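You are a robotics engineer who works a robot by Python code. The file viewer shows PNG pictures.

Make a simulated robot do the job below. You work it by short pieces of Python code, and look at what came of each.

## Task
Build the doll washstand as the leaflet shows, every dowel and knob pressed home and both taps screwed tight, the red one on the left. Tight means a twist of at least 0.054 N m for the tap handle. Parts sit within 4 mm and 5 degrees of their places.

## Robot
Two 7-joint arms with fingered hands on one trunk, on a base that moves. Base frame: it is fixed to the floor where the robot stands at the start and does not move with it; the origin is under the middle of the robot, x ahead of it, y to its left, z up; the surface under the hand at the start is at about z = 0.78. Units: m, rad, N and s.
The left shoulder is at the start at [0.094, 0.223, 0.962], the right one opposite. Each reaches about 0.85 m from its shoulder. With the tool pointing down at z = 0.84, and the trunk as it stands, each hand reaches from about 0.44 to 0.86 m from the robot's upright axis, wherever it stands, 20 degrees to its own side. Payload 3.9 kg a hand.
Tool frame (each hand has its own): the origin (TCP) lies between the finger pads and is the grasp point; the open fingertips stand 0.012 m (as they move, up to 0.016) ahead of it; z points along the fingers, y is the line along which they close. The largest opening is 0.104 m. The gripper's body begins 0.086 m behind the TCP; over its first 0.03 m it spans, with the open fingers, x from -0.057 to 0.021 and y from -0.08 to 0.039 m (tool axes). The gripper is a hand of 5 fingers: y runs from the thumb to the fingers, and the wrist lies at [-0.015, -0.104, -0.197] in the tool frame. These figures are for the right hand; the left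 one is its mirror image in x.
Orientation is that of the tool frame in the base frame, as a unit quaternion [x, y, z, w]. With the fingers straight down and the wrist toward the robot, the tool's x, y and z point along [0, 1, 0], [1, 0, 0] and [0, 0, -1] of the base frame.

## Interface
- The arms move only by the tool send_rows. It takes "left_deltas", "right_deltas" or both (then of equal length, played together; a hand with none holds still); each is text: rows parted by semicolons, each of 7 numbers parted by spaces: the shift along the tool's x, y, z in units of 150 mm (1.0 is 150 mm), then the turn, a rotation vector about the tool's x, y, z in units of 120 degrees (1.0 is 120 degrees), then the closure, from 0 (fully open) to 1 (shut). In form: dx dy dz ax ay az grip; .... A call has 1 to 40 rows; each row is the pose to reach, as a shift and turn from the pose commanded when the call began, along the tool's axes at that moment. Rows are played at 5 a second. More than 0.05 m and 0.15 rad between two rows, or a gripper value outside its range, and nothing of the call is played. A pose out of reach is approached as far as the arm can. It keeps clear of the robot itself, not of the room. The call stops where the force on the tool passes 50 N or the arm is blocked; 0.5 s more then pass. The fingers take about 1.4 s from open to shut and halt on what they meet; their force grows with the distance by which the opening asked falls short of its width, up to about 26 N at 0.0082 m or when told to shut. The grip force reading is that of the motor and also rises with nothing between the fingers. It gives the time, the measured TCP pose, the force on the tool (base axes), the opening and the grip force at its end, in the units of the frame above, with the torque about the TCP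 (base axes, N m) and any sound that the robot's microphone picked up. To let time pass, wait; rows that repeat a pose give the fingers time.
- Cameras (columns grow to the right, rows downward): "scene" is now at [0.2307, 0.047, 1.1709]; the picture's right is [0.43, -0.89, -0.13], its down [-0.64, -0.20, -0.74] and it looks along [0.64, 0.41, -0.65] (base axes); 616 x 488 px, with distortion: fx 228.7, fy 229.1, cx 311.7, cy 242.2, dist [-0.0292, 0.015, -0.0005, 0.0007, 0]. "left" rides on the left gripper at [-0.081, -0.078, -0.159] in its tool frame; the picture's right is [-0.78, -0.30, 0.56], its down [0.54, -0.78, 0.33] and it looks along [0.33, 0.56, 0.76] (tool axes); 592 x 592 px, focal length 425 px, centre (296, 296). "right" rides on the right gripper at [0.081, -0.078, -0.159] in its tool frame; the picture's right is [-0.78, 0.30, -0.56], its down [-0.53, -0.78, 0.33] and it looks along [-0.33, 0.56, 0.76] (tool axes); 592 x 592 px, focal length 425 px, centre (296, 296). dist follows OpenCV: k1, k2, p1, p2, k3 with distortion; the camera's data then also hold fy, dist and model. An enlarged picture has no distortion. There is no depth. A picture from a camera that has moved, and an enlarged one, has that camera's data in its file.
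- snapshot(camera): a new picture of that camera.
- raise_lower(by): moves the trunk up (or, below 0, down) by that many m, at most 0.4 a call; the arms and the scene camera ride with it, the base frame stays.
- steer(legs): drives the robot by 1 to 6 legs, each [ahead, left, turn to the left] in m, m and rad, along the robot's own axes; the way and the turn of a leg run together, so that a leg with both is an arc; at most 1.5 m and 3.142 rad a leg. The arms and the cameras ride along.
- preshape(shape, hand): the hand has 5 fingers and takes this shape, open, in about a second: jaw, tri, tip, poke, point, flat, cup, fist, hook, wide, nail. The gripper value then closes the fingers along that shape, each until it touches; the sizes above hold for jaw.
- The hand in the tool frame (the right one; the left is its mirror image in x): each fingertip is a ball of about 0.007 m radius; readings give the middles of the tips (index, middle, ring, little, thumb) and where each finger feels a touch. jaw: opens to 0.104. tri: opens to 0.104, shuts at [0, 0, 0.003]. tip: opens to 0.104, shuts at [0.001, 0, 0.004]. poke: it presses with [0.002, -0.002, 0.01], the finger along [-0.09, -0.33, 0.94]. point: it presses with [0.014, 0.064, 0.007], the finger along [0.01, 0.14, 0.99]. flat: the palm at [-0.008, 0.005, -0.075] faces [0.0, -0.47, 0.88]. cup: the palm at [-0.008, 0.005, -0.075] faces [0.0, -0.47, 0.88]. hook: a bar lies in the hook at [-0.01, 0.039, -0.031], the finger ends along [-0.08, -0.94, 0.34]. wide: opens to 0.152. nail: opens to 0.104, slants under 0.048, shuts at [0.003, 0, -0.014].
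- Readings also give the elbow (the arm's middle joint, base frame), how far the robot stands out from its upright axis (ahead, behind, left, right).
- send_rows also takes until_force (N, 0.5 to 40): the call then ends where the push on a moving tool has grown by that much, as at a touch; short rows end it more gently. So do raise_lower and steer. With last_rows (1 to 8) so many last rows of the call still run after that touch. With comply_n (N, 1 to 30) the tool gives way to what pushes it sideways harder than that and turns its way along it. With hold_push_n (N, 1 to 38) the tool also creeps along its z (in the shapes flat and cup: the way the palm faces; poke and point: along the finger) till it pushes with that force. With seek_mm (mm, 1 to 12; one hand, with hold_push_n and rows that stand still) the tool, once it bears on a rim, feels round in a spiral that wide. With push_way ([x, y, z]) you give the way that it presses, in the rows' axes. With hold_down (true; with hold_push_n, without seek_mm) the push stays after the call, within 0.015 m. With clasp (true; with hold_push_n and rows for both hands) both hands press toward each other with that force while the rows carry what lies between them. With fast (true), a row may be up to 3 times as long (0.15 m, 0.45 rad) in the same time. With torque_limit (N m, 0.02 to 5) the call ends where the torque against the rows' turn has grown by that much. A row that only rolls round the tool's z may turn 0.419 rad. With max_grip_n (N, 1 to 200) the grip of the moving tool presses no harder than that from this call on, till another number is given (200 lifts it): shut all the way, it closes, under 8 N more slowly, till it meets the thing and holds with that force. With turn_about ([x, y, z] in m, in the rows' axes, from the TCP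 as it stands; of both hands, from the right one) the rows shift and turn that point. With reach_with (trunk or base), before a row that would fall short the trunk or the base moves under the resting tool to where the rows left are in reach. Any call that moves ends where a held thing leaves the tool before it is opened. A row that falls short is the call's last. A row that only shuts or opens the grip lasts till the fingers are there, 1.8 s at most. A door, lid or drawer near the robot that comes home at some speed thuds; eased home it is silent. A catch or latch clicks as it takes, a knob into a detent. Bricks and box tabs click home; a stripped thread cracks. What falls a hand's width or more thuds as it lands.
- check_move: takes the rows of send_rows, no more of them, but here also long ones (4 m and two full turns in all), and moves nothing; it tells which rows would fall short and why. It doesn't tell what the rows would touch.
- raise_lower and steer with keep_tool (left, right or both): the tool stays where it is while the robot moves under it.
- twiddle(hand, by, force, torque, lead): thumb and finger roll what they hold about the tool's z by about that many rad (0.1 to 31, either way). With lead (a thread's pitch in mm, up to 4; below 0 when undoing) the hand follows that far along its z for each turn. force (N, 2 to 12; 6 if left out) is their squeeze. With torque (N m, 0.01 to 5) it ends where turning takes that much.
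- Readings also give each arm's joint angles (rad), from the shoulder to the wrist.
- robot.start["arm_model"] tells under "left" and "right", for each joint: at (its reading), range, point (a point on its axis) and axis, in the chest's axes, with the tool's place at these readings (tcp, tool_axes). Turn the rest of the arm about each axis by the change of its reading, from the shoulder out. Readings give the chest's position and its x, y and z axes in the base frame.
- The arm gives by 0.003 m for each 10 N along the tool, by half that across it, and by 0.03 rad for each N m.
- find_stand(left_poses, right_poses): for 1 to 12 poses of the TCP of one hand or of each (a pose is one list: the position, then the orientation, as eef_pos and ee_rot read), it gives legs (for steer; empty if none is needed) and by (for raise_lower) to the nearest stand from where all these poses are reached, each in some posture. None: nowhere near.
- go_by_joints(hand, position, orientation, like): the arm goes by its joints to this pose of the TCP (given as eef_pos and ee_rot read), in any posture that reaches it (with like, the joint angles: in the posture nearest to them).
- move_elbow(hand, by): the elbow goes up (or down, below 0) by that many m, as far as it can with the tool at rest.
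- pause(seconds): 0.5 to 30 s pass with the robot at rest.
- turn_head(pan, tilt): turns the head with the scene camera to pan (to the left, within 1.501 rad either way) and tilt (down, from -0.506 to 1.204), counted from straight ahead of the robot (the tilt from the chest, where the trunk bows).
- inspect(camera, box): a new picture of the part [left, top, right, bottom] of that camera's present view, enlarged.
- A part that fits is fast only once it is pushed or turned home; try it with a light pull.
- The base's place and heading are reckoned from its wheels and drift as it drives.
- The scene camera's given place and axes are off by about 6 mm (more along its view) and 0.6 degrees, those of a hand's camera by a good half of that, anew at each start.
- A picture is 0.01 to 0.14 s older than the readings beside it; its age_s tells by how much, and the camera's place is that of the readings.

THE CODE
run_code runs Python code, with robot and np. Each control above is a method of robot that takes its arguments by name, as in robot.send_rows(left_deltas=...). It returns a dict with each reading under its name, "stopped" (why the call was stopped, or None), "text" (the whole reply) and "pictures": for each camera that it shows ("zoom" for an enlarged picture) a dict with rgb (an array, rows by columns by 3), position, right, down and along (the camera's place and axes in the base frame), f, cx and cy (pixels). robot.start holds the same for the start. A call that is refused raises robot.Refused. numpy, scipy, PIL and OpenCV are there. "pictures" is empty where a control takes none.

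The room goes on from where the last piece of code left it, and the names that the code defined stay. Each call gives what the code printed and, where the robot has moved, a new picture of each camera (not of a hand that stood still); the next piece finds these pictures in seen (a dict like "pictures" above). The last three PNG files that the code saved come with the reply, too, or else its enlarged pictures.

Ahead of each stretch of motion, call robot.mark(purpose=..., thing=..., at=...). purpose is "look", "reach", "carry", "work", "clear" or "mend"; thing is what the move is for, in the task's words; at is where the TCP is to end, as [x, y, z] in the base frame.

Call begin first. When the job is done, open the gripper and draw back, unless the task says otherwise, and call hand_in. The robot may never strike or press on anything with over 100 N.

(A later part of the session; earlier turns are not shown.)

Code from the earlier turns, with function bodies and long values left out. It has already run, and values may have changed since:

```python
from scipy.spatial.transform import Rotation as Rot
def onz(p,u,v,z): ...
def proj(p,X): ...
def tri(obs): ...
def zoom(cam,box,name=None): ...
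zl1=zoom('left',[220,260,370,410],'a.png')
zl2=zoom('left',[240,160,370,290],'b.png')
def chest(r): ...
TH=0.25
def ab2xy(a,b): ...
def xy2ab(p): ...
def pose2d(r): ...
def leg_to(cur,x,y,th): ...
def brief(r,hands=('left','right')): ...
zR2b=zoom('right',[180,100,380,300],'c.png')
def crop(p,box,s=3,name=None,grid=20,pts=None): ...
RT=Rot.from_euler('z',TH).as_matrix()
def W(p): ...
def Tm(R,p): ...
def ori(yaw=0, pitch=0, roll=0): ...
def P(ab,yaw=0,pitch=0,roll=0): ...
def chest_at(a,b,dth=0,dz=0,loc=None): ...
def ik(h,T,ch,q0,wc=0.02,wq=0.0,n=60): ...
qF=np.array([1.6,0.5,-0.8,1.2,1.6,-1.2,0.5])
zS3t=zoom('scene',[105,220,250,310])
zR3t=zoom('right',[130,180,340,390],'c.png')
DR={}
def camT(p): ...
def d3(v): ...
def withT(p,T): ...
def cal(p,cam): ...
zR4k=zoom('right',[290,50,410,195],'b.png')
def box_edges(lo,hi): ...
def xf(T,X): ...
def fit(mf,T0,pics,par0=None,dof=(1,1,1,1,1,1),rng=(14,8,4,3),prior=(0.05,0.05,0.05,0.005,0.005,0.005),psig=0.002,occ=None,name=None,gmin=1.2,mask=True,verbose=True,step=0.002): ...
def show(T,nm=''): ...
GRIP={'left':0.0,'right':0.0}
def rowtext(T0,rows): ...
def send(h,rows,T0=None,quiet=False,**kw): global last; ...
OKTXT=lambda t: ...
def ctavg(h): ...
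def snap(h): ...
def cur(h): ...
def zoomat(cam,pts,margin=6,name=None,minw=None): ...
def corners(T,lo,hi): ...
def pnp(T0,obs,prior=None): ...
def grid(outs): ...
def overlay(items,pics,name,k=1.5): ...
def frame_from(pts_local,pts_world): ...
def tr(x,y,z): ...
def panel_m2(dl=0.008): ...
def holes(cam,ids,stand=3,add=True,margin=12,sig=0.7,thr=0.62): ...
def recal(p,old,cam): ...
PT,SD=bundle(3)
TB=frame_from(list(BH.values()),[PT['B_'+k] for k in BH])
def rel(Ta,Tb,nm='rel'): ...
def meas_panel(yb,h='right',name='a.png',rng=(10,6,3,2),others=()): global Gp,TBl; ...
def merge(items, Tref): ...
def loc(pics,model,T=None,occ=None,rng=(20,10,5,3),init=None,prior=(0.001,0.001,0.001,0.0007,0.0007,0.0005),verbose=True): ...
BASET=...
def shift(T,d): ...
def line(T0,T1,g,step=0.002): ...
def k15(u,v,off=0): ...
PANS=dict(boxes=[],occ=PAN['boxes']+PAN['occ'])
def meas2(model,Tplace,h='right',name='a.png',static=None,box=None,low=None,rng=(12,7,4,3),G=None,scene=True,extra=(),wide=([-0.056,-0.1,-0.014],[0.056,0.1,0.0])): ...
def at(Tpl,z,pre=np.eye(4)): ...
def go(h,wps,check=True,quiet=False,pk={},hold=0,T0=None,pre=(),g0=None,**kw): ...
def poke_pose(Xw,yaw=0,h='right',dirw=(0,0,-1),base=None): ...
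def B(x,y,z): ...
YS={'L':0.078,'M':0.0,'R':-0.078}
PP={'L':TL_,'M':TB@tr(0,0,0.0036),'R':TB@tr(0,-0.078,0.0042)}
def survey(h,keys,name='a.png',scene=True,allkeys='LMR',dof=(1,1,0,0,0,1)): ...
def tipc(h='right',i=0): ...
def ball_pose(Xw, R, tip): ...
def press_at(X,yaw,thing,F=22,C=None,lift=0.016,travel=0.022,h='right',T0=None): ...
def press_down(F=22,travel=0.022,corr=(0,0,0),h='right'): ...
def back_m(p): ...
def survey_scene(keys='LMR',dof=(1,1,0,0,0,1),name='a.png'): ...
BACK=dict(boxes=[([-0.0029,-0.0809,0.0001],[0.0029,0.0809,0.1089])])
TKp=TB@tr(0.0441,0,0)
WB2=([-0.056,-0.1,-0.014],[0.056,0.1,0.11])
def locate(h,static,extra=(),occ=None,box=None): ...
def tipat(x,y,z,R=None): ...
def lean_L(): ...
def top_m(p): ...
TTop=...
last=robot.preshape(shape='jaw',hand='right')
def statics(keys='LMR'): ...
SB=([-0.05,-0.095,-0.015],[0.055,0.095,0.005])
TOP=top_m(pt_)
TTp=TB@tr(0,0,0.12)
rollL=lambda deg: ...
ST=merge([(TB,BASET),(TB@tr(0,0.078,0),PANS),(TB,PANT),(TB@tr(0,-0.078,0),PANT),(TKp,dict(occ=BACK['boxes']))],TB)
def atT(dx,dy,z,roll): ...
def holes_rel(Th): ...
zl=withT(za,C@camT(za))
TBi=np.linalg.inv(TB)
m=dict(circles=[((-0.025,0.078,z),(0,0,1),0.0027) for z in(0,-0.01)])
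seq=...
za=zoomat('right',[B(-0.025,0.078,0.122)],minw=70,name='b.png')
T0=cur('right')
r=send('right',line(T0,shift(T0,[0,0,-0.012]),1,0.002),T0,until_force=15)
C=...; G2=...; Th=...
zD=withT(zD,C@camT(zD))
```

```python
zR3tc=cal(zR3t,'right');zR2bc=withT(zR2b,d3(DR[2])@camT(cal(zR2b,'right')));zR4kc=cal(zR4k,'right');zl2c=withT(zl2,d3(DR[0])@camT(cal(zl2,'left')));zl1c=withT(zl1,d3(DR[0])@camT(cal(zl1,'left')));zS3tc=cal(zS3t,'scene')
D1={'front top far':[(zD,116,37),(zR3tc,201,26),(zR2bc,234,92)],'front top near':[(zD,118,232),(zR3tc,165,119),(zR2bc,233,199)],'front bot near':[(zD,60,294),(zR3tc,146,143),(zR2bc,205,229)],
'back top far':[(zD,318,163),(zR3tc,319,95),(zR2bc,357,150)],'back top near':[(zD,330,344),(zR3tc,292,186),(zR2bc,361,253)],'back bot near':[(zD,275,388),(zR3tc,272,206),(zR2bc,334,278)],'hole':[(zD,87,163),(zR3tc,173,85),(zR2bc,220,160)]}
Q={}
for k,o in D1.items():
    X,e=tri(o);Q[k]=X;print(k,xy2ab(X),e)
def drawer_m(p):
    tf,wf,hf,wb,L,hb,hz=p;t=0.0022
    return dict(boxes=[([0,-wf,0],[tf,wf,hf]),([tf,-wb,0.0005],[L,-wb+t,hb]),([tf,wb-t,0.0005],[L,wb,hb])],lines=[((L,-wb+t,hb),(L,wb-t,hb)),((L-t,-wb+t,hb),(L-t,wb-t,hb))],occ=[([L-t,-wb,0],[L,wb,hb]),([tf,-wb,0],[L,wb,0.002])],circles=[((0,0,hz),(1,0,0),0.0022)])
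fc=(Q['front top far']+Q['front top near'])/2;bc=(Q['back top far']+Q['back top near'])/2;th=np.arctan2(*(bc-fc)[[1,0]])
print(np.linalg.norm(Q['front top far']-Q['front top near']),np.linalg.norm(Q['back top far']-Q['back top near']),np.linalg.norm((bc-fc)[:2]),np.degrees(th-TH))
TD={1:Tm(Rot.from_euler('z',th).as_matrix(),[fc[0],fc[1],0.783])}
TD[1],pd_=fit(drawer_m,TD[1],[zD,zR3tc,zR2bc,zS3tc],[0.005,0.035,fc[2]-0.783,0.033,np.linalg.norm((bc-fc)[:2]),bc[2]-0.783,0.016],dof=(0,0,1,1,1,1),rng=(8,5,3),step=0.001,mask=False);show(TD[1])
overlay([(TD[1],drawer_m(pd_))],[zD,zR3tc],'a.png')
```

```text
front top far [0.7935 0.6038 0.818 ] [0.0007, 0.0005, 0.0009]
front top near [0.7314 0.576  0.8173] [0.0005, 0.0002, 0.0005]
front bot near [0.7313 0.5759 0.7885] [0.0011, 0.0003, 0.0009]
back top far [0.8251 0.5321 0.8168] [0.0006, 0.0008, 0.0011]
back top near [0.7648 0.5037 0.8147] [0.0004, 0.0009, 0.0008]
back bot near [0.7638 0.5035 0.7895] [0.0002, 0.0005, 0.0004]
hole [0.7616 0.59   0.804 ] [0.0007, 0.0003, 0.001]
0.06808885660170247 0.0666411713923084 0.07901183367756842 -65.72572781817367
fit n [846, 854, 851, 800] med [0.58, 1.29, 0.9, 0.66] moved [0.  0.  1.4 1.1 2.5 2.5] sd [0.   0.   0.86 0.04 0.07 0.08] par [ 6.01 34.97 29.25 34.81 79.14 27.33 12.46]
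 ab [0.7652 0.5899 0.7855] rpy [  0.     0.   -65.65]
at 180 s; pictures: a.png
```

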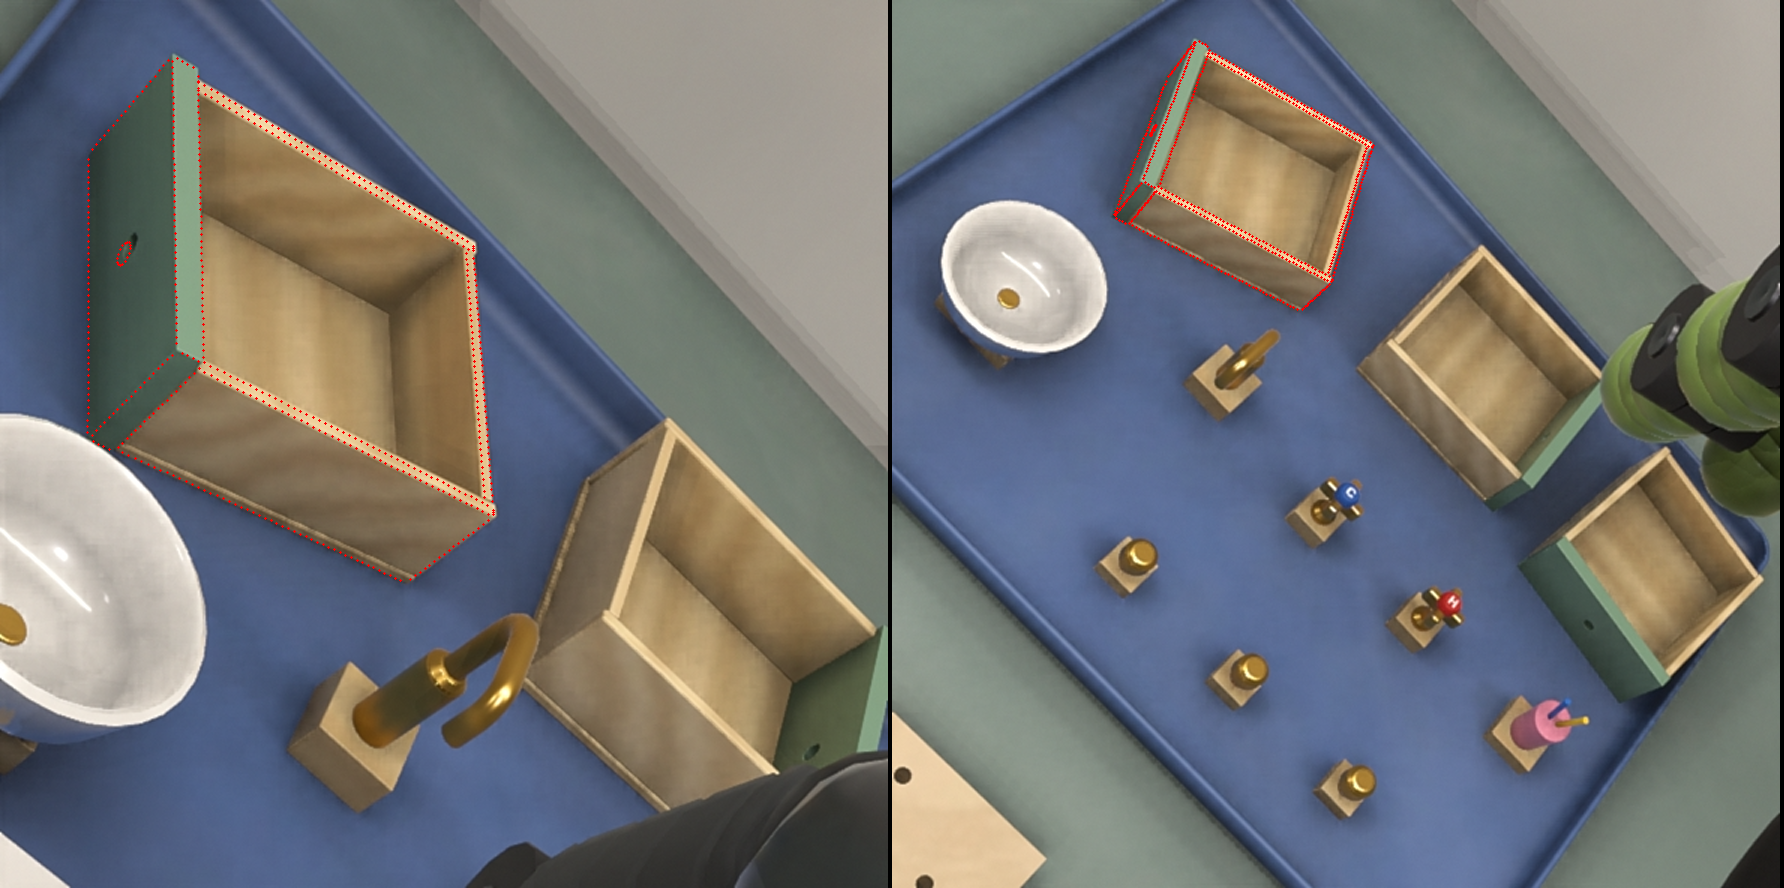

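```python
pd_=[0.006,0.0345,0.0305,0.0343,0.0792,0.028,0.0155];DRW=drawer_m(pd_)
def from2(p,uvA,uvB,z):
    A=onz(p,*uvA,z);B_=onz(p,*uvB,z);d=B_-A;th=np.arctan2(d[1],d[0]);return A,th
A,th=from2(zR3tc,(426,324),(362,226),0.814);print(xy2ab(A),np.degrees(th-TH))
A,th=from2(zR3tc,(426,324),(330,229),0.814);R_=Rot.from_euler('z',th).as_matrix()
TD[2]=Tm(R_,A-R_@np.array([0,0.0345,0]));TD[2][2,3]=0.785
A,th=from2(zR3tc,(515,457),(580,385),0.814);R_=Rot.from_euler('z',th).as_matrix()
TD[3]=Tm(R_,A-R_@np.array([0,-0.0345,0]));TD[3][2,3]=0.785
for i in(1,2,3):
    TD[i],_=fit(DRW,TD[i],[zR3tc,zS3tc]+([zD] if i<3 else [zl2c]),dof=(0,0,1,1,1,1),rng=(12,8,5,3),step=0.001,mask=False,occ=[(TD[j],DRW) for j in TD if j!=i]);show(TD[i],'D%d'%i)
overlay([(TD[i],DRW) for i in TD],[zR3tc,zS3tc],'a.png')
def rot_rel(yaw,pitch,roll=0): return RT.T@ori(yaw,pitch,roll)
def gD(t,p,x=0.012,z=0.017): return Tm(rot_rel(t,p),[x,0,z])
ZS=[0.0,0.039,0.077]
def slot(k,x): return TB@tr(x,0.039,ZS[k]+0.002)
PS={'D2':TD[2]@gD(-90,18),'D3':TD[3]@gD(-90,18),'D1':TD[1]@gD(90,22),'s0pre':slot(0,-0.135)@gD(-90,18),'s0':slot(0,-0.073)@gD(-90,18),'s1':slot(1,-0.073)@gD(-90,18),'s2pre':slot(2,-0.135)@gD(90,22),'s2':slot(2,-0.073)@gD(90,22)}
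c_,C_=chest(last);p2=pose2d(last);Rz=Rot.from_euler('z',p2[2]).as_matrix();CH_LOCAL=(Rz.T@(c_-np.r_[p2[:2],0]),Rz.T@C_);print(CH_LOCAL)
res=[]
for a in(0.0,0.03,0.06):
  for b in(0.46,0.5,0.54,0.58,0.62):
    for dth in(0,10,20,30):
        ch=chest_at(a,b,dth);ms=[]
        for k,T in PS.items():
            q,err,mg,p=ik('right',T,ch,qF,n=40);ms.append(-err*30 if err>0.002 else min(mg.min(),q[3]-0.5))
        res.append((min(ms),a,b,dth,np.round(ms,2)))
res.sort(key=lambda x:-x[0])
for x in res[:10]:print(x)
```

```text
[0.7686 0.3932 0.814 ] 77.35548106708593
fit n [856, 803, 853] med [1.24, 0.77, 0.84] moved [ 0.   0.   5.9 -0.3 -0.2 -0.7] sd [0.   0.   0.86 0.06 0.09 0.08] par []
D1 ab [0.7649 0.5901 0.7848] rpy [  0.     0.   -65.31]
fit n [880, 853, 633] med [1.05, 0.59, 1.26] moved [  0.    0.  -42.6  -2.3   0.7   0.1] sd [0.   0.   1.14 0.04 0.11 0.07] par []
D2 ab [0.8025 0.3925 0.7851] rpy [ 0.    0.   90.32]
fit n [852, 850, 777] med [0.72, 1.24, 0.77] moved [  0.    0.  -29.3   0.3   1.4  -2. ] sd [0.   0.   0.92 0.12 0.04 0.11] par []
D3 ab [0.7536 0.336  0.783 ] rpy [ 0.    0.   -8.22]
(array([0.0084, 0.0021, 1.0809]), array([[ 0.9908, -0.0001,  0.1356],
       [-0.0003,  1.    ,  0.0029],
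       [-0.1356, -0.003 ,  0.9908]]))
(np.float64(-4.569915607659709), 0.0, 0.46, 0, array([-1.46, -1.91, -3.7 , -4.57, -2.44, -2.34,  0.39,  0.58]))
(np.float64(-5.098253096296775), 0.0, 0.5, 0, array([-0.96, -1.61, -2.39, -5.1 , -3.  , -2.91,  0.3 ,  0.49]))
(np.float64(-5.424095632074886), 0.03, 0.46, 0, array([-0.12, -1.11, -2.14, -5.42, -3.49, -2.96,  0.31,  0.49]))
(np.float64(-5.47112803966529), 0.0, 0.54, 0, array([-0.93, -1.36, -1.35, -5.47, -3.36, -3.29,  0.22,  0.42]))
(np.float64(-5.702193864555586), 0.0, 0.58, 0, array([-1.06, -1.18, -0.85, -5.7 , -3.55, -3.52,  0.15,  0.36]))
(np.float64(-5.787236479183889), 0.0, 0.62, 0, array([-1.16, -1.06, -0.38, -5.79, -3.56, -3.56,  0.1 ,  0.32]))
(np.float64(-5.997006322382781), 0.0, 0.46, 10, array([-0.1 , -0.89, -1.23, -6.  , -3.94, -3.6 ,  0.26,  0.43]))
(np.float64(-6.052253340521348), 0.03, 0.5, 0, array([-0.26, -0.8 , -1.76, -6.05, -4.03, -3.67,  0.21,  0.39]))
(np.float64(-6.2330106145562505), 0.06, 0.46, 0, array([ 0.2 , -0.41, -4.  , -6.23, -4.51, -3.5 ,  0.24,  0.4 ]))
(np.float64(-6.431435868878706), 0.03, 0.54, 0, array([-0.18, -0.54, -0.71, -6.43, -4.4 , -4.05,  0.13,  0.32]))
at 180 s; pictures: a.png
```

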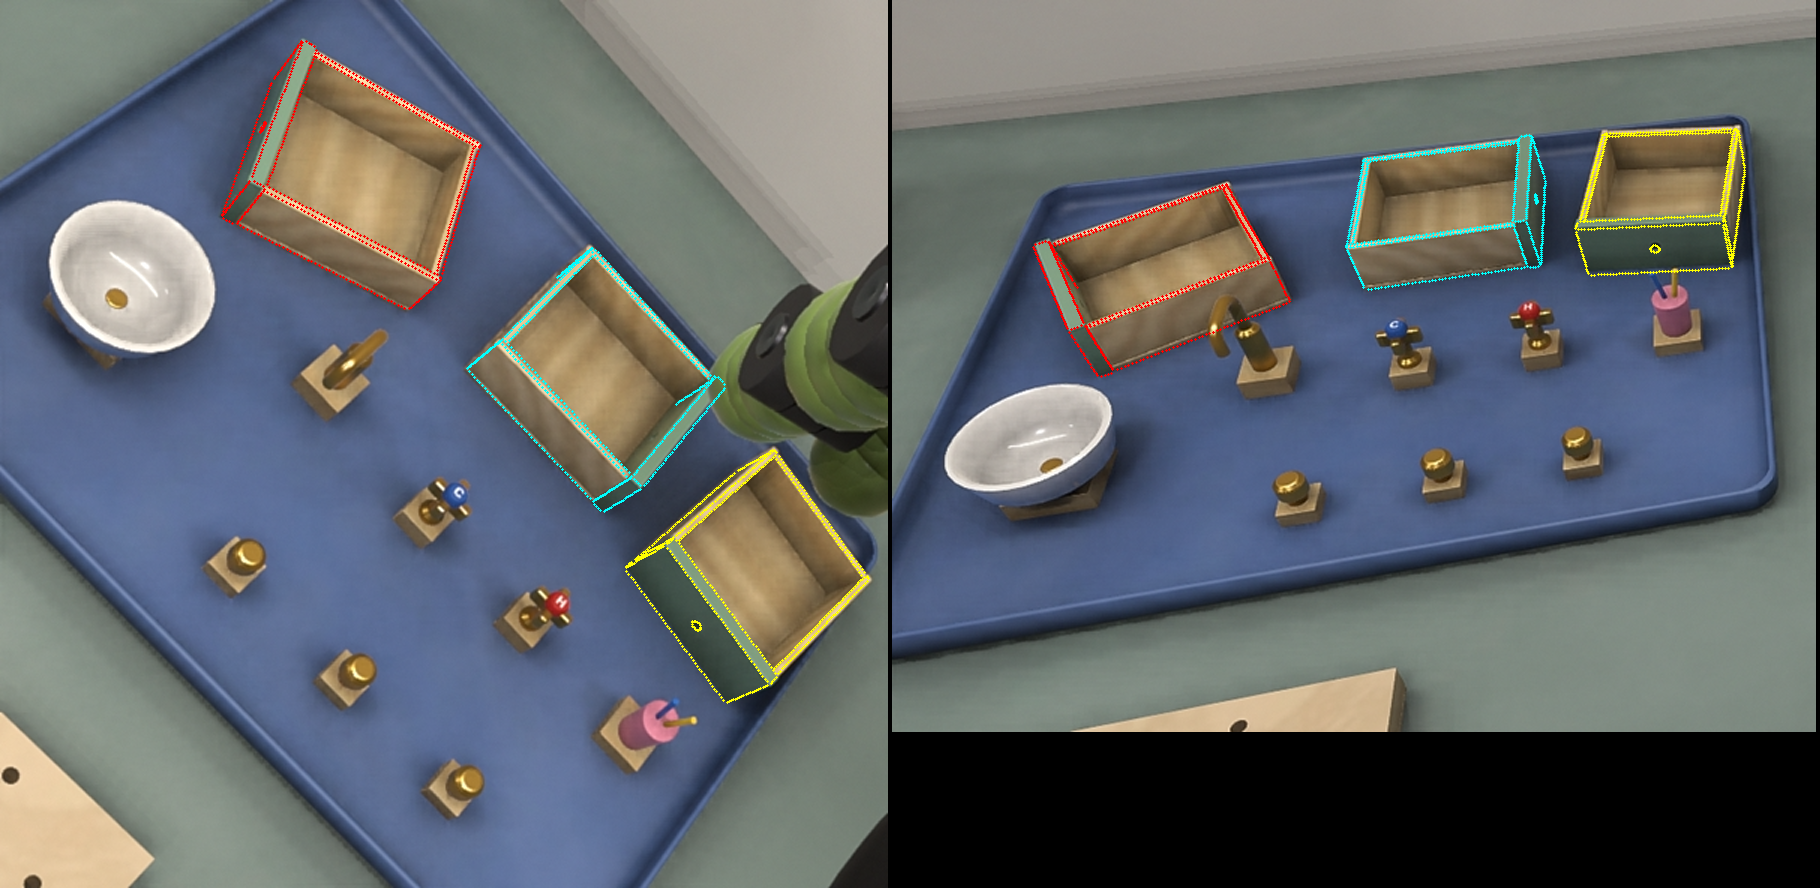

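```python
TD[3][2,3]=0.785
def gF(roll): return Tm(rot_rel(0,0,roll),[0.003,0,0.021])
PS={'D2':TD[2]@gF(-15),'s0pre':slot(0,-0.135)@gF(-15),'s0':slot(0,-0.08)@gF(-15),'D3':TD[3]@gD(90,38),'s1pre':slot(1,-0.13)@gD(90,38),'s1':slot(1,-0.073)@gD(90,38),'D1':TD[1]@gD(90,25),'s2pre':slot(2,-0.13)@gD(90,25),'s2':slot(2,-0.073)@gD(90,25)}
for k,T in PS.items(): print(k,xy2ab(T[:3,3]).round(3),'wrist',xy2ab(xf(T,np.array([[-0.015,-0.104,-0.197]]))[0]).round(3))
def search(PS,As,Bs,Ds,h='right',seed=None,top=10,dz=0,loc=None):
    res=[];seed=qF if seed is None else seed
    for a in As:
      for b in Bs:
        for dth in Ds:
            ch=chest_at(a,b,dth,dz,loc);ms=[]
            for k,T in PS.items():
                q,err,mg,p=ik(h,T,ch,seed,n=30);ms.append(-err*30 if err>0.002 else min(mg.min(),q[3]-0.5))
            res.append((round(float(min(ms)),2),a,b,dth,np.round(ms,2)))
    res.sort(key=lambda x:-x[0])
    for x in res[:top]:print(x)
search(PS,(0.04,0.06),(0.36,0.40,0.44,0.48),(15,22,30,38))
```

```text
D2 [0.802 0.396 0.806] wrist [0.767 0.291 1.   ]
s0pre [0.352 0.572 0.819] wrist [0.248 0.609 1.013]
s0 [0.407 0.572 0.819] wrist [0.303 0.609 1.013]
D3 [0.765 0.334 0.802] wrist [0.642 0.247 0.966]
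s1pre [0.366 0.572 0.854] wrist [0.256 0.469 1.019]
s1 [0.423 0.572 0.854] wrist [0.313 0.468 1.019]
D1 [0.77  0.579 0.802] wrist [0.646 0.599 0.987]
s2pre [0.366 0.572 0.892] wrist [0.296 0.468 1.077]
s2 [0.423 0.572 0.892] wrist [0.353 0.468 1.077]
(0.19, 0.06, 0.36, 30, array([0.53, 0.22, 0.22, 0.82, 0.19, 0.24, 0.23, 0.2 , 0.27]))
(0.14, 0.06, 0.4, 22, array([0.35, 0.18, 0.23, 0.92, 0.14, 0.2 , 0.17, 0.16, 0.25]))
(0.11, 0.04, 0.36, 38, array([0.57, 0.24, 0.21, 0.8 , 0.11, 0.16, 0.39, 0.12, 0.2 ]))
(0.1, 0.06, 0.36, 38, array([0.7 , 0.24, 0.22, 0.71, 0.1 , 0.14, 0.5 , 0.1 , 0.16]))
(0.08, 0.06, 0.44, 15, array([0.14, 0.16, 0.23, 0.98, 0.08, 0.17, 0.14, 0.11, 0.23]))
(0.07, 0.04, 0.4, 30, array([0.42, 0.24, 0.22, 0.89, 0.07, 0.14, 0.34, 0.09, 0.19]))
(0.05, 0.04, 0.36, 30, array([0.37, 0.22, 0.21, 0.91, 0.2 , 0.26, 0.05, 0.22, 0.31]))
(0.05, 0.06, 0.4, 30, array([0.57, 0.25, 0.23, 0.8 , 0.05, 0.11, 0.47, 0.06, 0.15]))
(0.03, 0.04, 0.44, 22, array([0.2 , 0.25, 0.23, 1.  , 0.03, 0.12, 0.27, 0.07, 0.18]))
(0.01, 0.06, 0.44, 22, array([0.39, 0.25, 0.24, 0.91, 0.01, 0.08, 0.41, 0.03, 0.14]))
at 180 s; pictures: none, as the robot has not moved
```

```python
def standT(a,b,dth): return Tm(Rot.from_euler('z',TH+np.radians(dth)).as_matrix(),W([a,b,0]))
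def curstand():
    p2=pose2d(last);return Tm(Rot.from_euler('z',p2[2]).as_matrix(),[p2[0],p2[1],0])
def sim(h,seq,st=None,first=None):
    M=np.eye(4) if st is None else curstand()@np.linalg.inv(standT(*st))
    T0=cur(h);rows=[(M@T,GRIP[h]) for T in seq]
    try: t=robot.check_move(**{h+'_deltas':rowtext(T0,rows)})['text']
    except robot.Refused as e: t='REFUSED '+str(e)
    return '\n'.join(l for l in t.split('\n') if 'fingertips at' not in l)
up=lambda T,z:shift(T,[0,0,z])
for st in[(0.06,0.36,30),(0.055,0.33,27),(0.06,0.38,24)]:
    print(st)
    print(' A',sim('right',[up(PS['D2'],0.15),PS['D2'],up(PS['D2'],0.1),P([0.45,0.36,0.9],45),P([0.35,0.45,0.86],10),PS['s0pre'],PS['s0']],st))
    print(' B',sim('right',[P([0.45,0.40,0.95],45),up(PS['D3'],0.1),PS['D3'],up(PS['D3'],0.1),P([0.42,0.38,0.88],90,38),P([0.36,0.47,0.86],90,38),PS['s1pre'],PS['s1']],st))
    print(' C',sim('right',[up(PS['D1'],0.16),PS['D1'],up(PS['D1'],0.18),P([0.45,0.56,0.99],70,25),PS['s2pre'],PS['s2']],st))
```

```text
(0.06, 0.36, 30)
 A right hand would fall short: row 4, 5, 6 (row 4: joint 4 at its end (1 is at the shoulder); short by 0.039 m and 0.087 rad; another posture of the arm reaches the last pose; with reach_with the robot looks for a place from which the rows are in reach)
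 B right hand would fall short: row 1, 5, 6, 7, 8 (row 1: joint 4 at its end (1 is at the shoulder); short by 0.013 m and 0.017 rad; another posture of the arm reaches the last pose; with reach_with the robot looks for a place from which the rows are in reach)
 C every row is in reach
(0.055, 0.33, 27)
 A right hand would fall short: row 4, 5 (row 4: joint 4 at its end (1 is at the shoulder); short by 0.008 m and 0.017 rad; another posture of the arm reaches the last pose; with reach_with the robot looks for a place from which the rows are in reach)
 B right hand would fall short: row 5, 6, 7 (row 5: joint 4 at its end (1 is at the shoulder); short by 0.095 m and 0.035 rad; another posture of the arm reaches the last pose; with reach_with the robot looks for a place from which the rows are in reach)
 C right hand would fall short: row 1, 2, 3 (row 1: the arm is stretched; short by 0.011 m and 0.017 rad; another posture of the arm reaches the last pose; with reach_with the robot looks for a place from which the rows are in reach)
(0.06, 0.38, 24)
 A right hand would fall short: row 4, 5, 6 (row 4: joint 4 at its end (1 is at the shoulder); short by 0.023 m and 0.052 rad; another posture of the arm reaches the last pose; with reach_with the robot looks for a place from which the rows are in reach)
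 B right hand would fall short: row 5, 6, 7, 8 (row 5: joint 4 at its end (1 is at the shoulder); short by 0.11 m and 0.035 rad; another posture of the arm reaches the last pose; with reach_with the robot looks for a place from which the rows are in reach)
 C every row is in reach
at 180 s; pictures: scene
```

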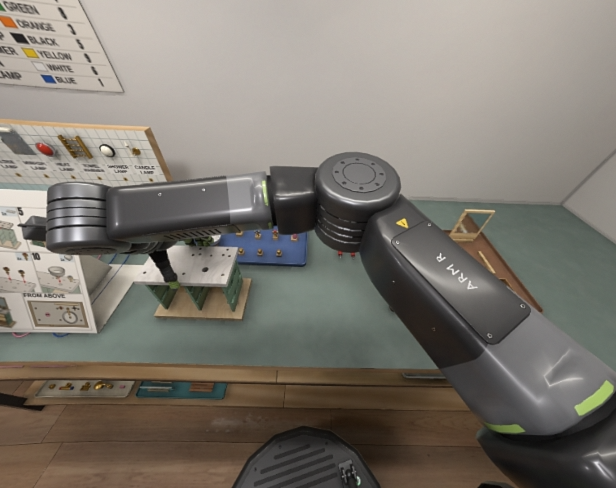

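```python
for st in[(0.06,0.36,30),(0.055,0.33,27),(0.05,0.30,25),(0.05,0.29,18)]:
    print(st)
    for rl in(-15,-24):
        g=gF(rl);s0p=slot(0,-0.135)@g
        print(' A',rl,sim('right',[up(TD[2]@g,0.15),TD[2]@g,up(TD[2]@g,0.16),up(slot(0,-0.06)@g,0.15),up(s0p,0.14),s0p,slot(0,-0.08)@g],st)[:150])
    print(' B',sim('right',[up(PS['D3'],0.15),PS['D3'],up(PS['D3'],0.16),up(PS['s1'],0.11),up(PS['s1pre'],0.1),PS['s1pre'],PS['s1']],st)[:150])
```

```text
(0.06, 0.36, 30)
 A -15 every row is in reach
 A -24 every row is in reach
 B every row is in reach
(0.055, 0.33, 27)
 A -15 every row is in reach
 A -24 every row is in reach
 B every row is in reach
(0.05, 0.3, 25)
 A -15 every row is in reach
 A -24 right hand would fall short: row 5, 6 (row 5: the arm would meet the robot's body; short by 0.022 m and 0.0 rad; another posture of the arm reaches th
 B every row is in reach
(0.05, 0.29, 18)
 A -15 right hand would fall short: row 1, 2, 3, 5, 6, 7 (row 1: the arm is stretched; short by 0.01 m and 0.035 rad; another posture of the arm reaches the 
 A -24 right hand would fall short: row 4, 5, 6, 7 (row 4: the arm would meet the robot's body; short by 0.027 m and 0.105 rad; no clear posture reaches the 
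 B every row is in reach
at 180 s; pictures: scene
```

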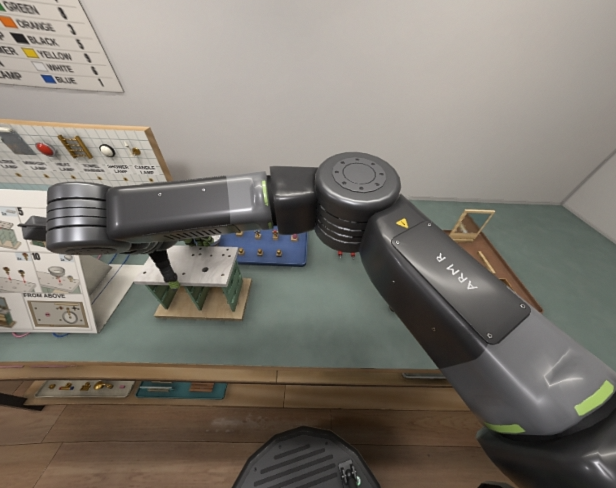

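```python
S_=(0.06,0.36,30);M=curstand()@np.linalg.inv(standT(*S_))
pre_=P([0.73,0.385,0.945],80,12);tg=M@pre_;show(tg)
T0=C@cur('right')
robot.mark(purpose='clear',thing='top slab',at=list(map(float,shift(T0,[0,0,0.06])[:3,3])))
r=go('right',[(shift(T0,[0,0,0.05]),0,0.02),(tg,0)],T0=T0,pre=[(T0,0.05),(T0,0.0),(T0,0.0)],pk=dict(v=0.04,blend=0.015))
robot.mark(purpose='reach',thing='first drawer',at=list(map(float,PS['D2'][:3,3])))
last=robot.preshape(shape='tri',hand='right');GRIP['right']=0
def drive(a,b,dth):
    global last
    tx,ty=ab2xy(a,b);last=robot.steer(legs=[leg_to(pose2d(last),tx,ty,TH+np.radians(dth))]);brief(last,['right']);print(xy2ab(pose2d(last)[:2]),np.degrees(pose2d(last)[2]-TH))
drive(*S_)
```

```text
ab [0.6915 0.119  0.945 ] rpy [177.89  11.82 154.79]
t 190.2 stopped: None base [-0.0297, 0.2692, 0.512]
right pos [0.64, 0.2867, 0.9416] ab [0.691  0.1194 0.9416] q [0.094, 0.99, 0.01, 0.103] F [-0.5, 0.0, -0.5] M [-0.01, -0.02, 0.03] open 0.0968 gf 0.1 j [1.738, 1.056, -1.443, 1.515, 1.703, -1.03, -0.501]
  > right joints allow a turn about the tool's z of: [3.491, -2.269]
   rows 19 err mm [-1.8 -0.1 -3.4] mrad [-0.  4.  3.]
t 193.4 stopped: None base [-0.0352, 0.3633, 0.78]
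right pos [0.6086, 0.5579, 0.9416] ab [0.7277 0.39   0.9416] q [-0.039, 0.994, 0.022, 0.1] F [0.1, -0.3, 0.2] M [0.02, 0.02, -0.01] open 0.0968 gf 0.1 j [1.74, 1.058, -1.443, 1.517, 1.703, -1.031, -0.501]
[0.0558 0.3607] 30.36676314193363
at 194 s; pictures: scene, right, left
```

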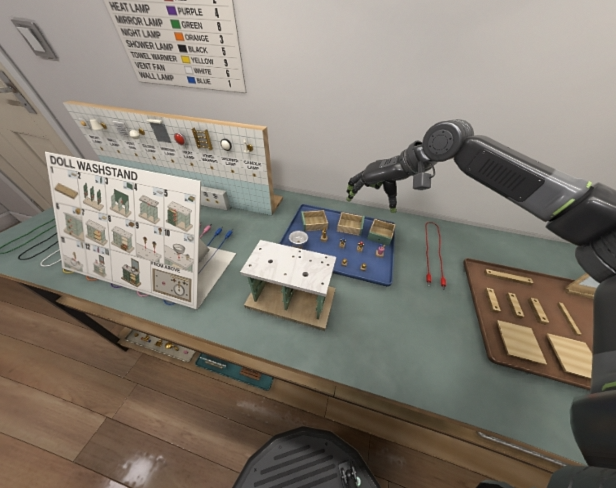

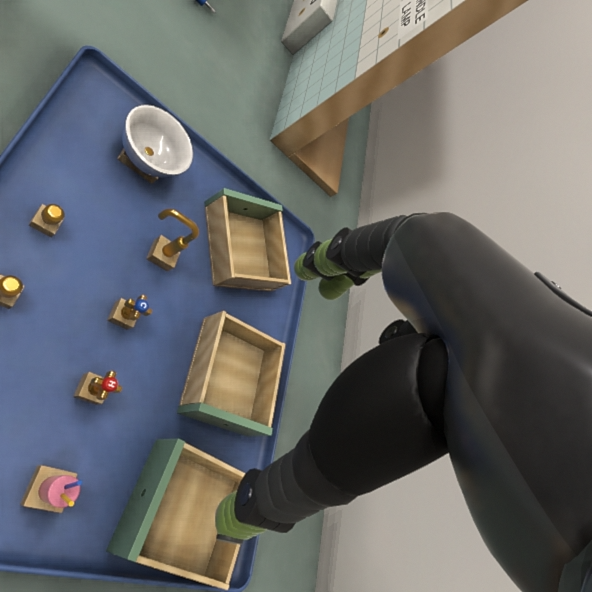

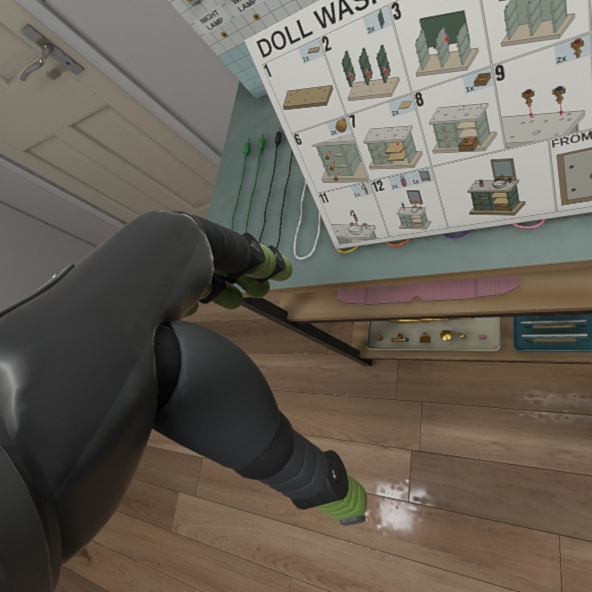

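```python
TOPS=dict(lines=[e for e in box_edges(np.array([-0.046,-0.09,-0.01]),np.array([0.052,0.09,0])) if min(e[0][2],e[1][2])>-0.005],occ=TOP['boxes'],circles=[(c,a,0.0029 if r_<0.003 and i<6 else r_) for i,(c,a,r_) in enumerate(TOP['circles'])])
def full_static(top=None,extra=()):
    return merge([(TB,BASET),(TKp,dict(occ=BACK['boxes']))]+[(TB@tr(0,YS[k],0),PANS) for k in 'LMR']+[(TTp,top or dict(occ=TOP['boxes']))]+list(extra),TB)
WB3=([-0.056,-0.1,-0.014],[0.056,0.1,0.12])
def reloc(name=None):
    global TB,TKp,TTp,TTn,Dm,TTop
    z=zoomat('scene',corners(TB,*WB3),margin=8)
    Tn,_=fit(full_static(),TB,[z],dof=(0,0,1,1,1,0),rng=(25,14,8,4,3),prior=(1,1,0.02,0.01,0.01,1),step=0.001);Tn=Tn@tr(-0.0004,-0.0001,0)
    rel(TB,Tn,'drift');Dm=Tn@np.linalg.inv(TB);TB=Tn;TKp=Dm@TKp;TTp=Dm@TTp
    for d in(TD,WP):
        for k in d:d[k]=Dm@d[k]
    for k in PT:PT[k]=xf(Dm,PT[k][None])[0]
    if name: overlay([(TB,full_static(TOPS))],[z],name)
    return z
WP={}
zsc=reloc('a.png')
(zsl,),_=loc([zsc],full_static(),rng=(4,3));Tt,_=fit(TOPS,TTp,[zsl],dof=(0,0,1,1,1,0),rng=(8,4,3),step=0.001);rel(TTp,Tt,'top');TTn=Tt
DB=([-0.003,-0.038,-0.002],[0.082,0.038,0.033])
zd={i:zoomat('right',corners(TD[i],*DB),margin=8) for i in TD};zs={i:zoomat('scene',corners(TD[i],*DB),margin=4) for i in TD}
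for i in TD:
    Tq,_=fit(DRW,TD[i],[zd[i]],dof=(0,0,1,1,1,0),rng=(20,12,6,3),step=0.001,verbose=False)
    Tq,pq=fit(drawer_m,Tq,[zd[i],zs[i]],pd_,dof=(0,0,1,1,1,1),rng=(6,4,3),step=0.001,psig=0.001);show(Tq);WP['d%d'%i]=Tq
overlay([(WP['d%d'%i],DRW) for i in TD],[zd[2],zd[3]],'b.png')
```

```text
fit n [364] med [0.06] moved [ 0.   0.   4.3 -1.   1.6  0. ] sd [0.   0.   0.6  0.04 0.05 0.  ] par []
drift mm [-1.44  1.5   0.  ] deg [0.   0.   0.25]
fit n [241] med [0.04] moved [ 0.  -0.2  0.1  0.2  0.1  0.4] sd [0.92 1.04 0.65 0.17 0.07 0.33] par []
fit n [774] med [0.17] moved [ 0.   0.   5.7 -0.1  0.1  0. ] sd [0.   0.   0.52 0.03 0.03 0.  ] par []
top mm [-0.09  0.12  0.  ] deg [0.   0.   0.33]
fit n [858, 815] med [0.29, 0.96] moved [ 0.   0.   1.6  1.2 -1.5  1.7] sd [0.   0.   0.45 0.02 0.05 0.07] par [ 5.89 34.6  30.27 34.52 78.21 28.51 15.21]
 ab [0.762  0.592  0.7865] rpy [  0.     0.   -65.43]
fit n [829, 764] med [0.24, 1.29] moved [ 0.   0.   7.8 -0.2  0.8  1.4] sd [0.   0.   0.46 0.03 0.05 0.07] par [ 5.92 35.36 29.73 34.45 77.92 28.8  15.2 ]
 ab [0.8002 0.3958 0.7865] rpy [ 0.   0.  91.2]
fit n [509, 647] med [0.2, 0.43] moved [ 0.   0.   1.2 -0.8 -0.5  2.5] sd [0.   0.   0.47 0.04 0.02 0.07] par [ 5.88 34.92 29.62 33.87 77.24 28.63 15.33]
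 ab [0.7506 0.3389 0.7875] rpy [ 0.    0.   -8.01]
at 200 s; pictures: a.png, b.png
```

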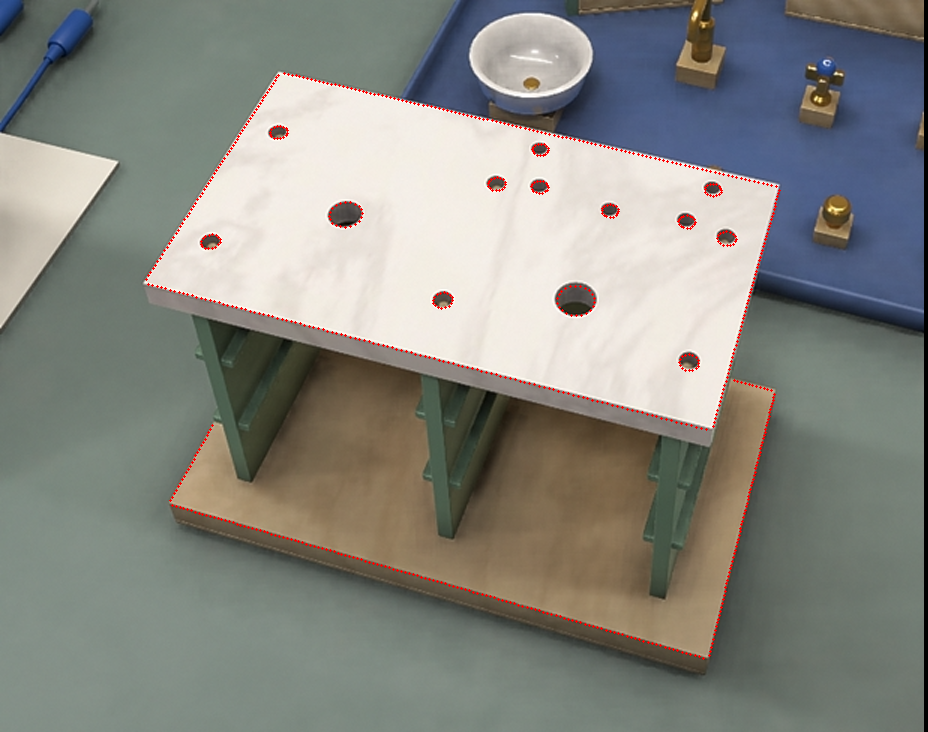

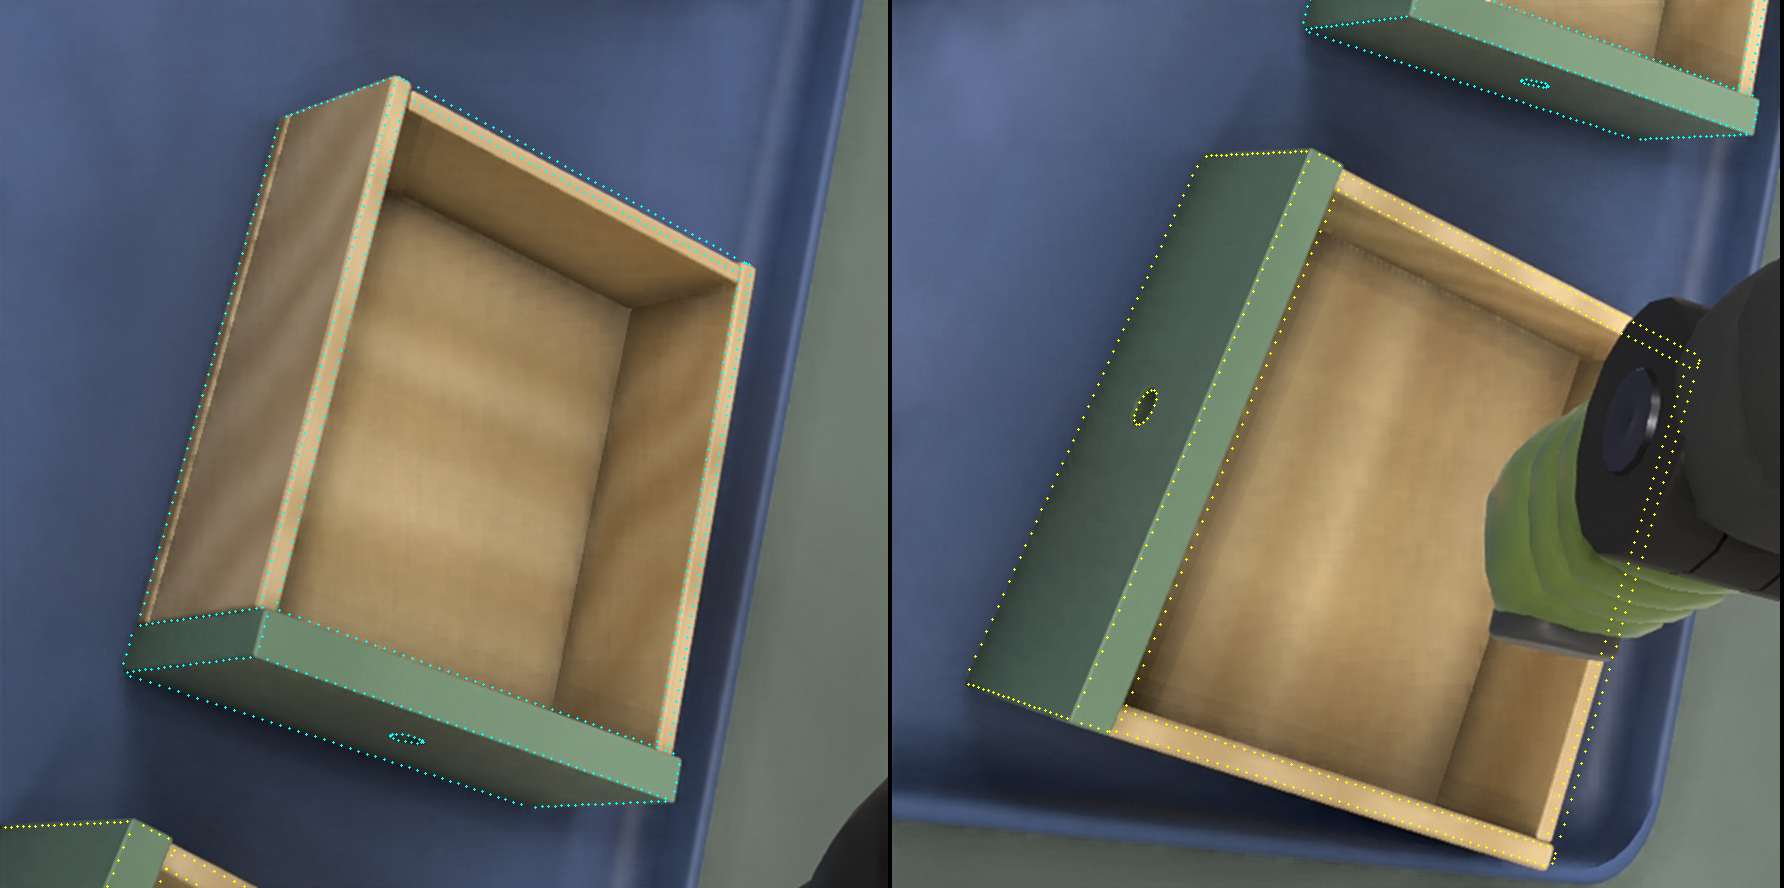

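```python
def drawer_m(p):
    tf,wf,hf,wb,L,hb,hz=p;t=0.0025
    return dict(boxes=[([0,-wf,0],[tf,wf,hf])],lines=[((tf,s*y,hb),(L,s*y,hb)) for s in(-1,1) for y in(wb,wb-t)]+[((tf,s*wb,0),(L,s*wb,0)) for s in(-1,1)]+[((L,s*wb,0),(L,s*wb,hb)) for s in(-1,1)]+[((L,s*wb,hb),(L,s*(wb-t),hb)) for s in(-1,1)],
      occ=[([tf,-wb,0],[L,-wb+t,hb]),([tf,wb-t,0],[L,wb,hb]),([L-t-0.0005,-wb,0],[L-0.0005,wb,hb-0.001]),([tf,-wb,0],[L,wb,0.0025])],circles=[((0,0,hz),(1,0,0),0.0022)])
pd_=[0.0059,0.035,0.030,0.0345,0.0795,0.0285,0.015]
for i in TD:
    TD[i],pq=fit(drawer_m,WP['d%d'%i],[zd[i]],pd_,dof=(0,0,1,1,1,1),rng=(6,4,3),step=0.001,psig=np.array([1e-3,1e-5,1e-3,1e-3,2e-3,1e-3,1e-3]));show(TD[i])
DRW=drawer_m(pd_)
gFr=Tm(rot_rel(0,0,-10),[0.003,-0.0005,0.0235])
tg=TD[2]@gFr
r=go('right',[(shift(tg,[-0.008,0,0.06]),0.8),(shift(tg,[0,0,0.024]),0.86,0.015)])
z1=zoomat('right',corners(TD[2],*DB),margin=10)
Tl,_=fit(DRW,TD[2],[z1],dof=(0,0,1,1,1,1),rng=(16,9,5,3),step=0.001);show(Tl)
print('tips in drawer\n',xf(np.linalg.inv(Tl)@cur('right'),np.array(r['right_fingertips']))*1000);rel(Tl@gFr,cur('right'))
overlay([(Tl,DRW),(TD[3],DRW)],[z1,zoomat('scene',corners(TD[2],*DB),margin=12)],'a.png')
```

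```text
fit n [638] med [0.27] moved [ 0.   0.  -1.6  0.4 -0.6  1.6] sd [0.   0.   0.56 0.35 0.46 0.54] par [ 5.84 35.   29.21 34.59 79.13 27.36 15.  ]
 ab [0.7616 0.5914 0.7881] rpy [  0.     0.   -65.52]
fit n [714] med [0.28] moved [ 0.   0.  -0.8 -0.6  1.7  3.4] sd [0.   0.   0.54 0.15 0.44 0.67] par [ 5.86 35.   28.74 34.36 78.44 27.3  14.35]
 ab [0.7985 0.3951 0.7899] rpy [ 0.    0.   91.16]
fit n [481] med [0.12] moved [ 0.   0.  -0.8  0.3  0.1 -0.3] sd [0.   0.   0.62 0.11 0.03 0.24] par [ 5.88 35.   29.38 34.21 78.06 28.69 15.14]
 ab [0.7509 0.3389 0.7872] rpy [ 0.    0.   -8.05]
t 205.5 stopped: None base [-0.0352, 0.3633, 0.78]
right pos [0.6777, 0.583, 0.838] ab [0.8009 0.3972 0.838 ] q [-0.134, 0.987, 0.013, 0.086] F [-0.8, 0.1, -0.5] M [0.0, 0.01, -0.01] open 0.0135 gf 0.1 j [1.527, 0.796, -1.358, 0.934, 1.895, -1.079, -1.114]
  > right joints allow a turn about the tool's z of: [3.142, -0.349]
   rows 10 err mm [ 0.9 -0.   1.1] mrad [-1.  0.  3.]
fit n [487] med [0.55] moved [ 0.   0.   1.5  0.7 -3.2 -4.7] sd [0.   0.   0.68 0.11 0.1  0.23] par []
 ab [0.8017 0.3959 0.7852] rpy [ 0.    0.   91.25]
tips in drawer
 [[ 15.5714  10.0895  47.8331]
 [ 15.3998  -7.1049  51.6713]
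 [ -4.492  -13.3124 112.8653]
 [ -5.7433 -23.9301 121.7393]
 [ -9.4641   2.099   51.4629]]
rel mm [ -2.94  -0.77 -29.79] deg [-0.02  0.02  0.23]
at 205 s; pictures: scene, right, a.png
```

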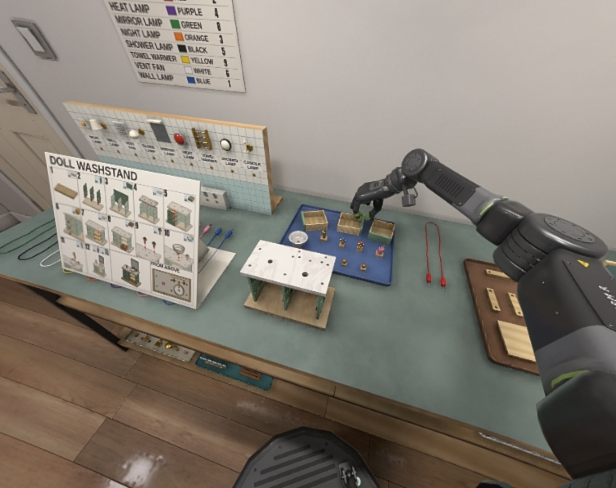

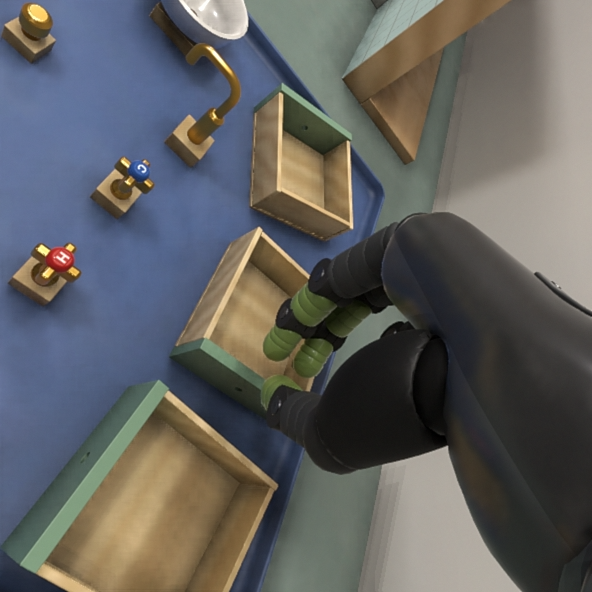

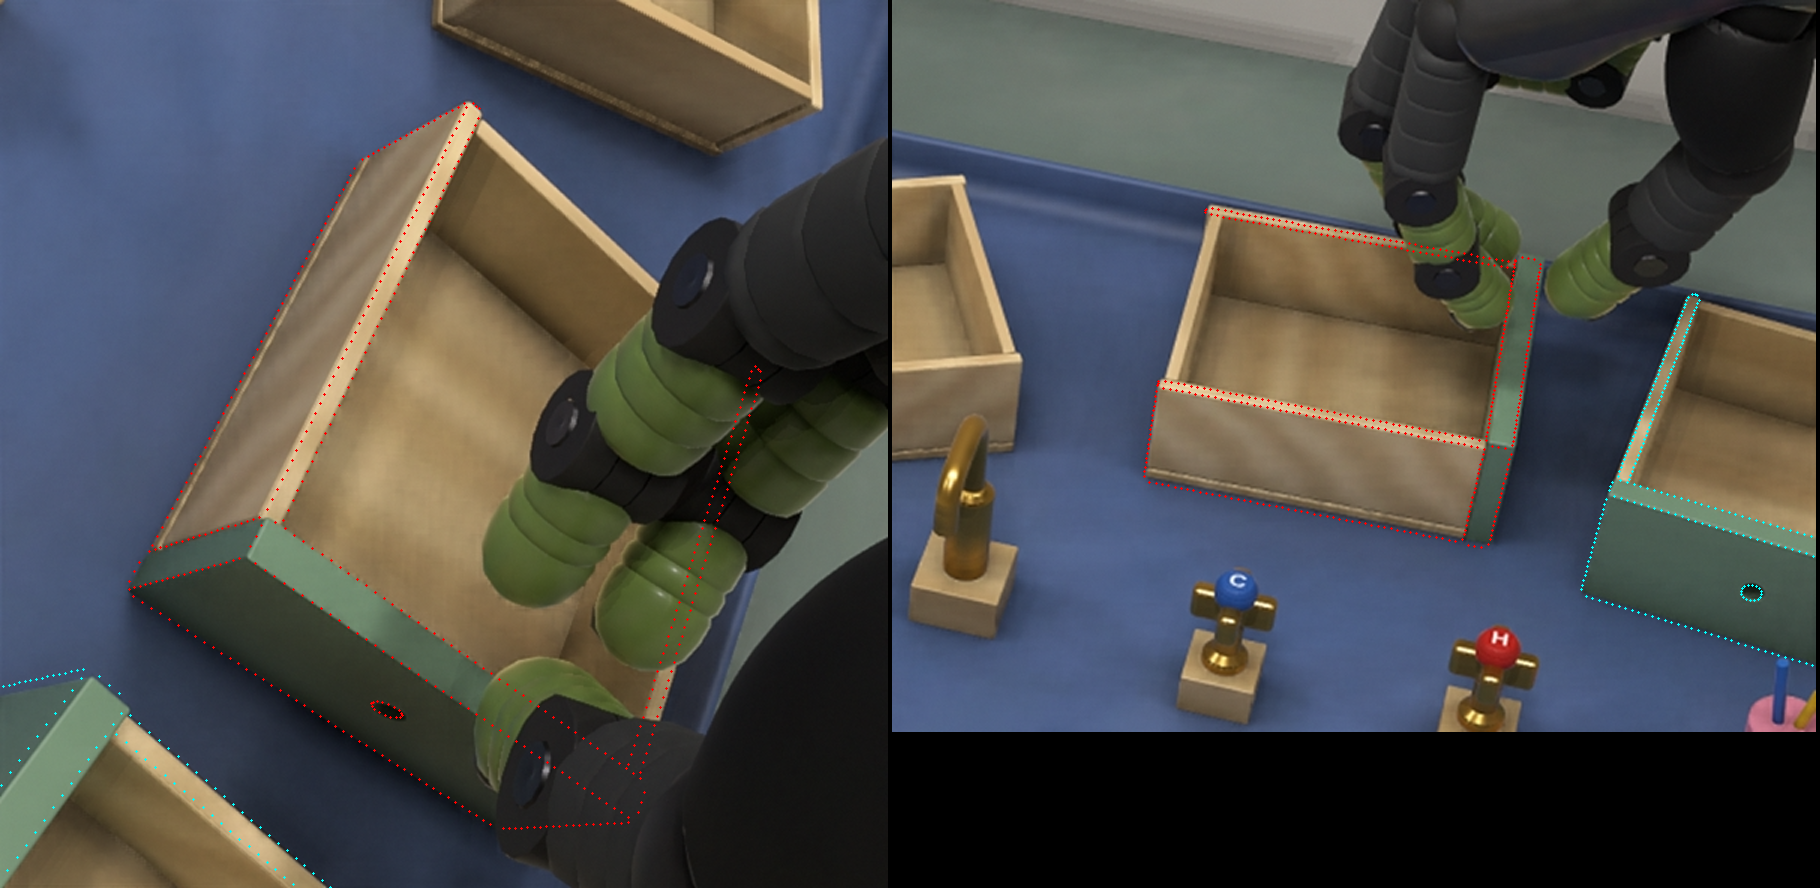

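```python
import inspect as _i
print(gFr); print(Tl); print(cur('right'))
```

```text
[[-0.      1.      0.      0.003 ]
 [ 0.9848 -0.     -0.1736 -0.0005]
 [-0.1736  0.     -0.9848  0.0235]
 [ 0.      0.      0.      1.    ]]
[[-0.2684 -0.9633  0.      0.6788]
 [ 0.9633 -0.2684  0.      0.582 ]
 [ 0.      0.      1.      0.7852]
 [ 0.      0.      0.      1.    ]]
[[-0.9498 -0.2646  0.1669  0.6765]
 [-0.2605  0.9643  0.0469  0.5836]
 [-0.1733  0.0011 -0.9849  0.8385]
 [ 0.      0.      0.      1.    ]]
at 205 s; pictures: none, as the robot has not moved
```

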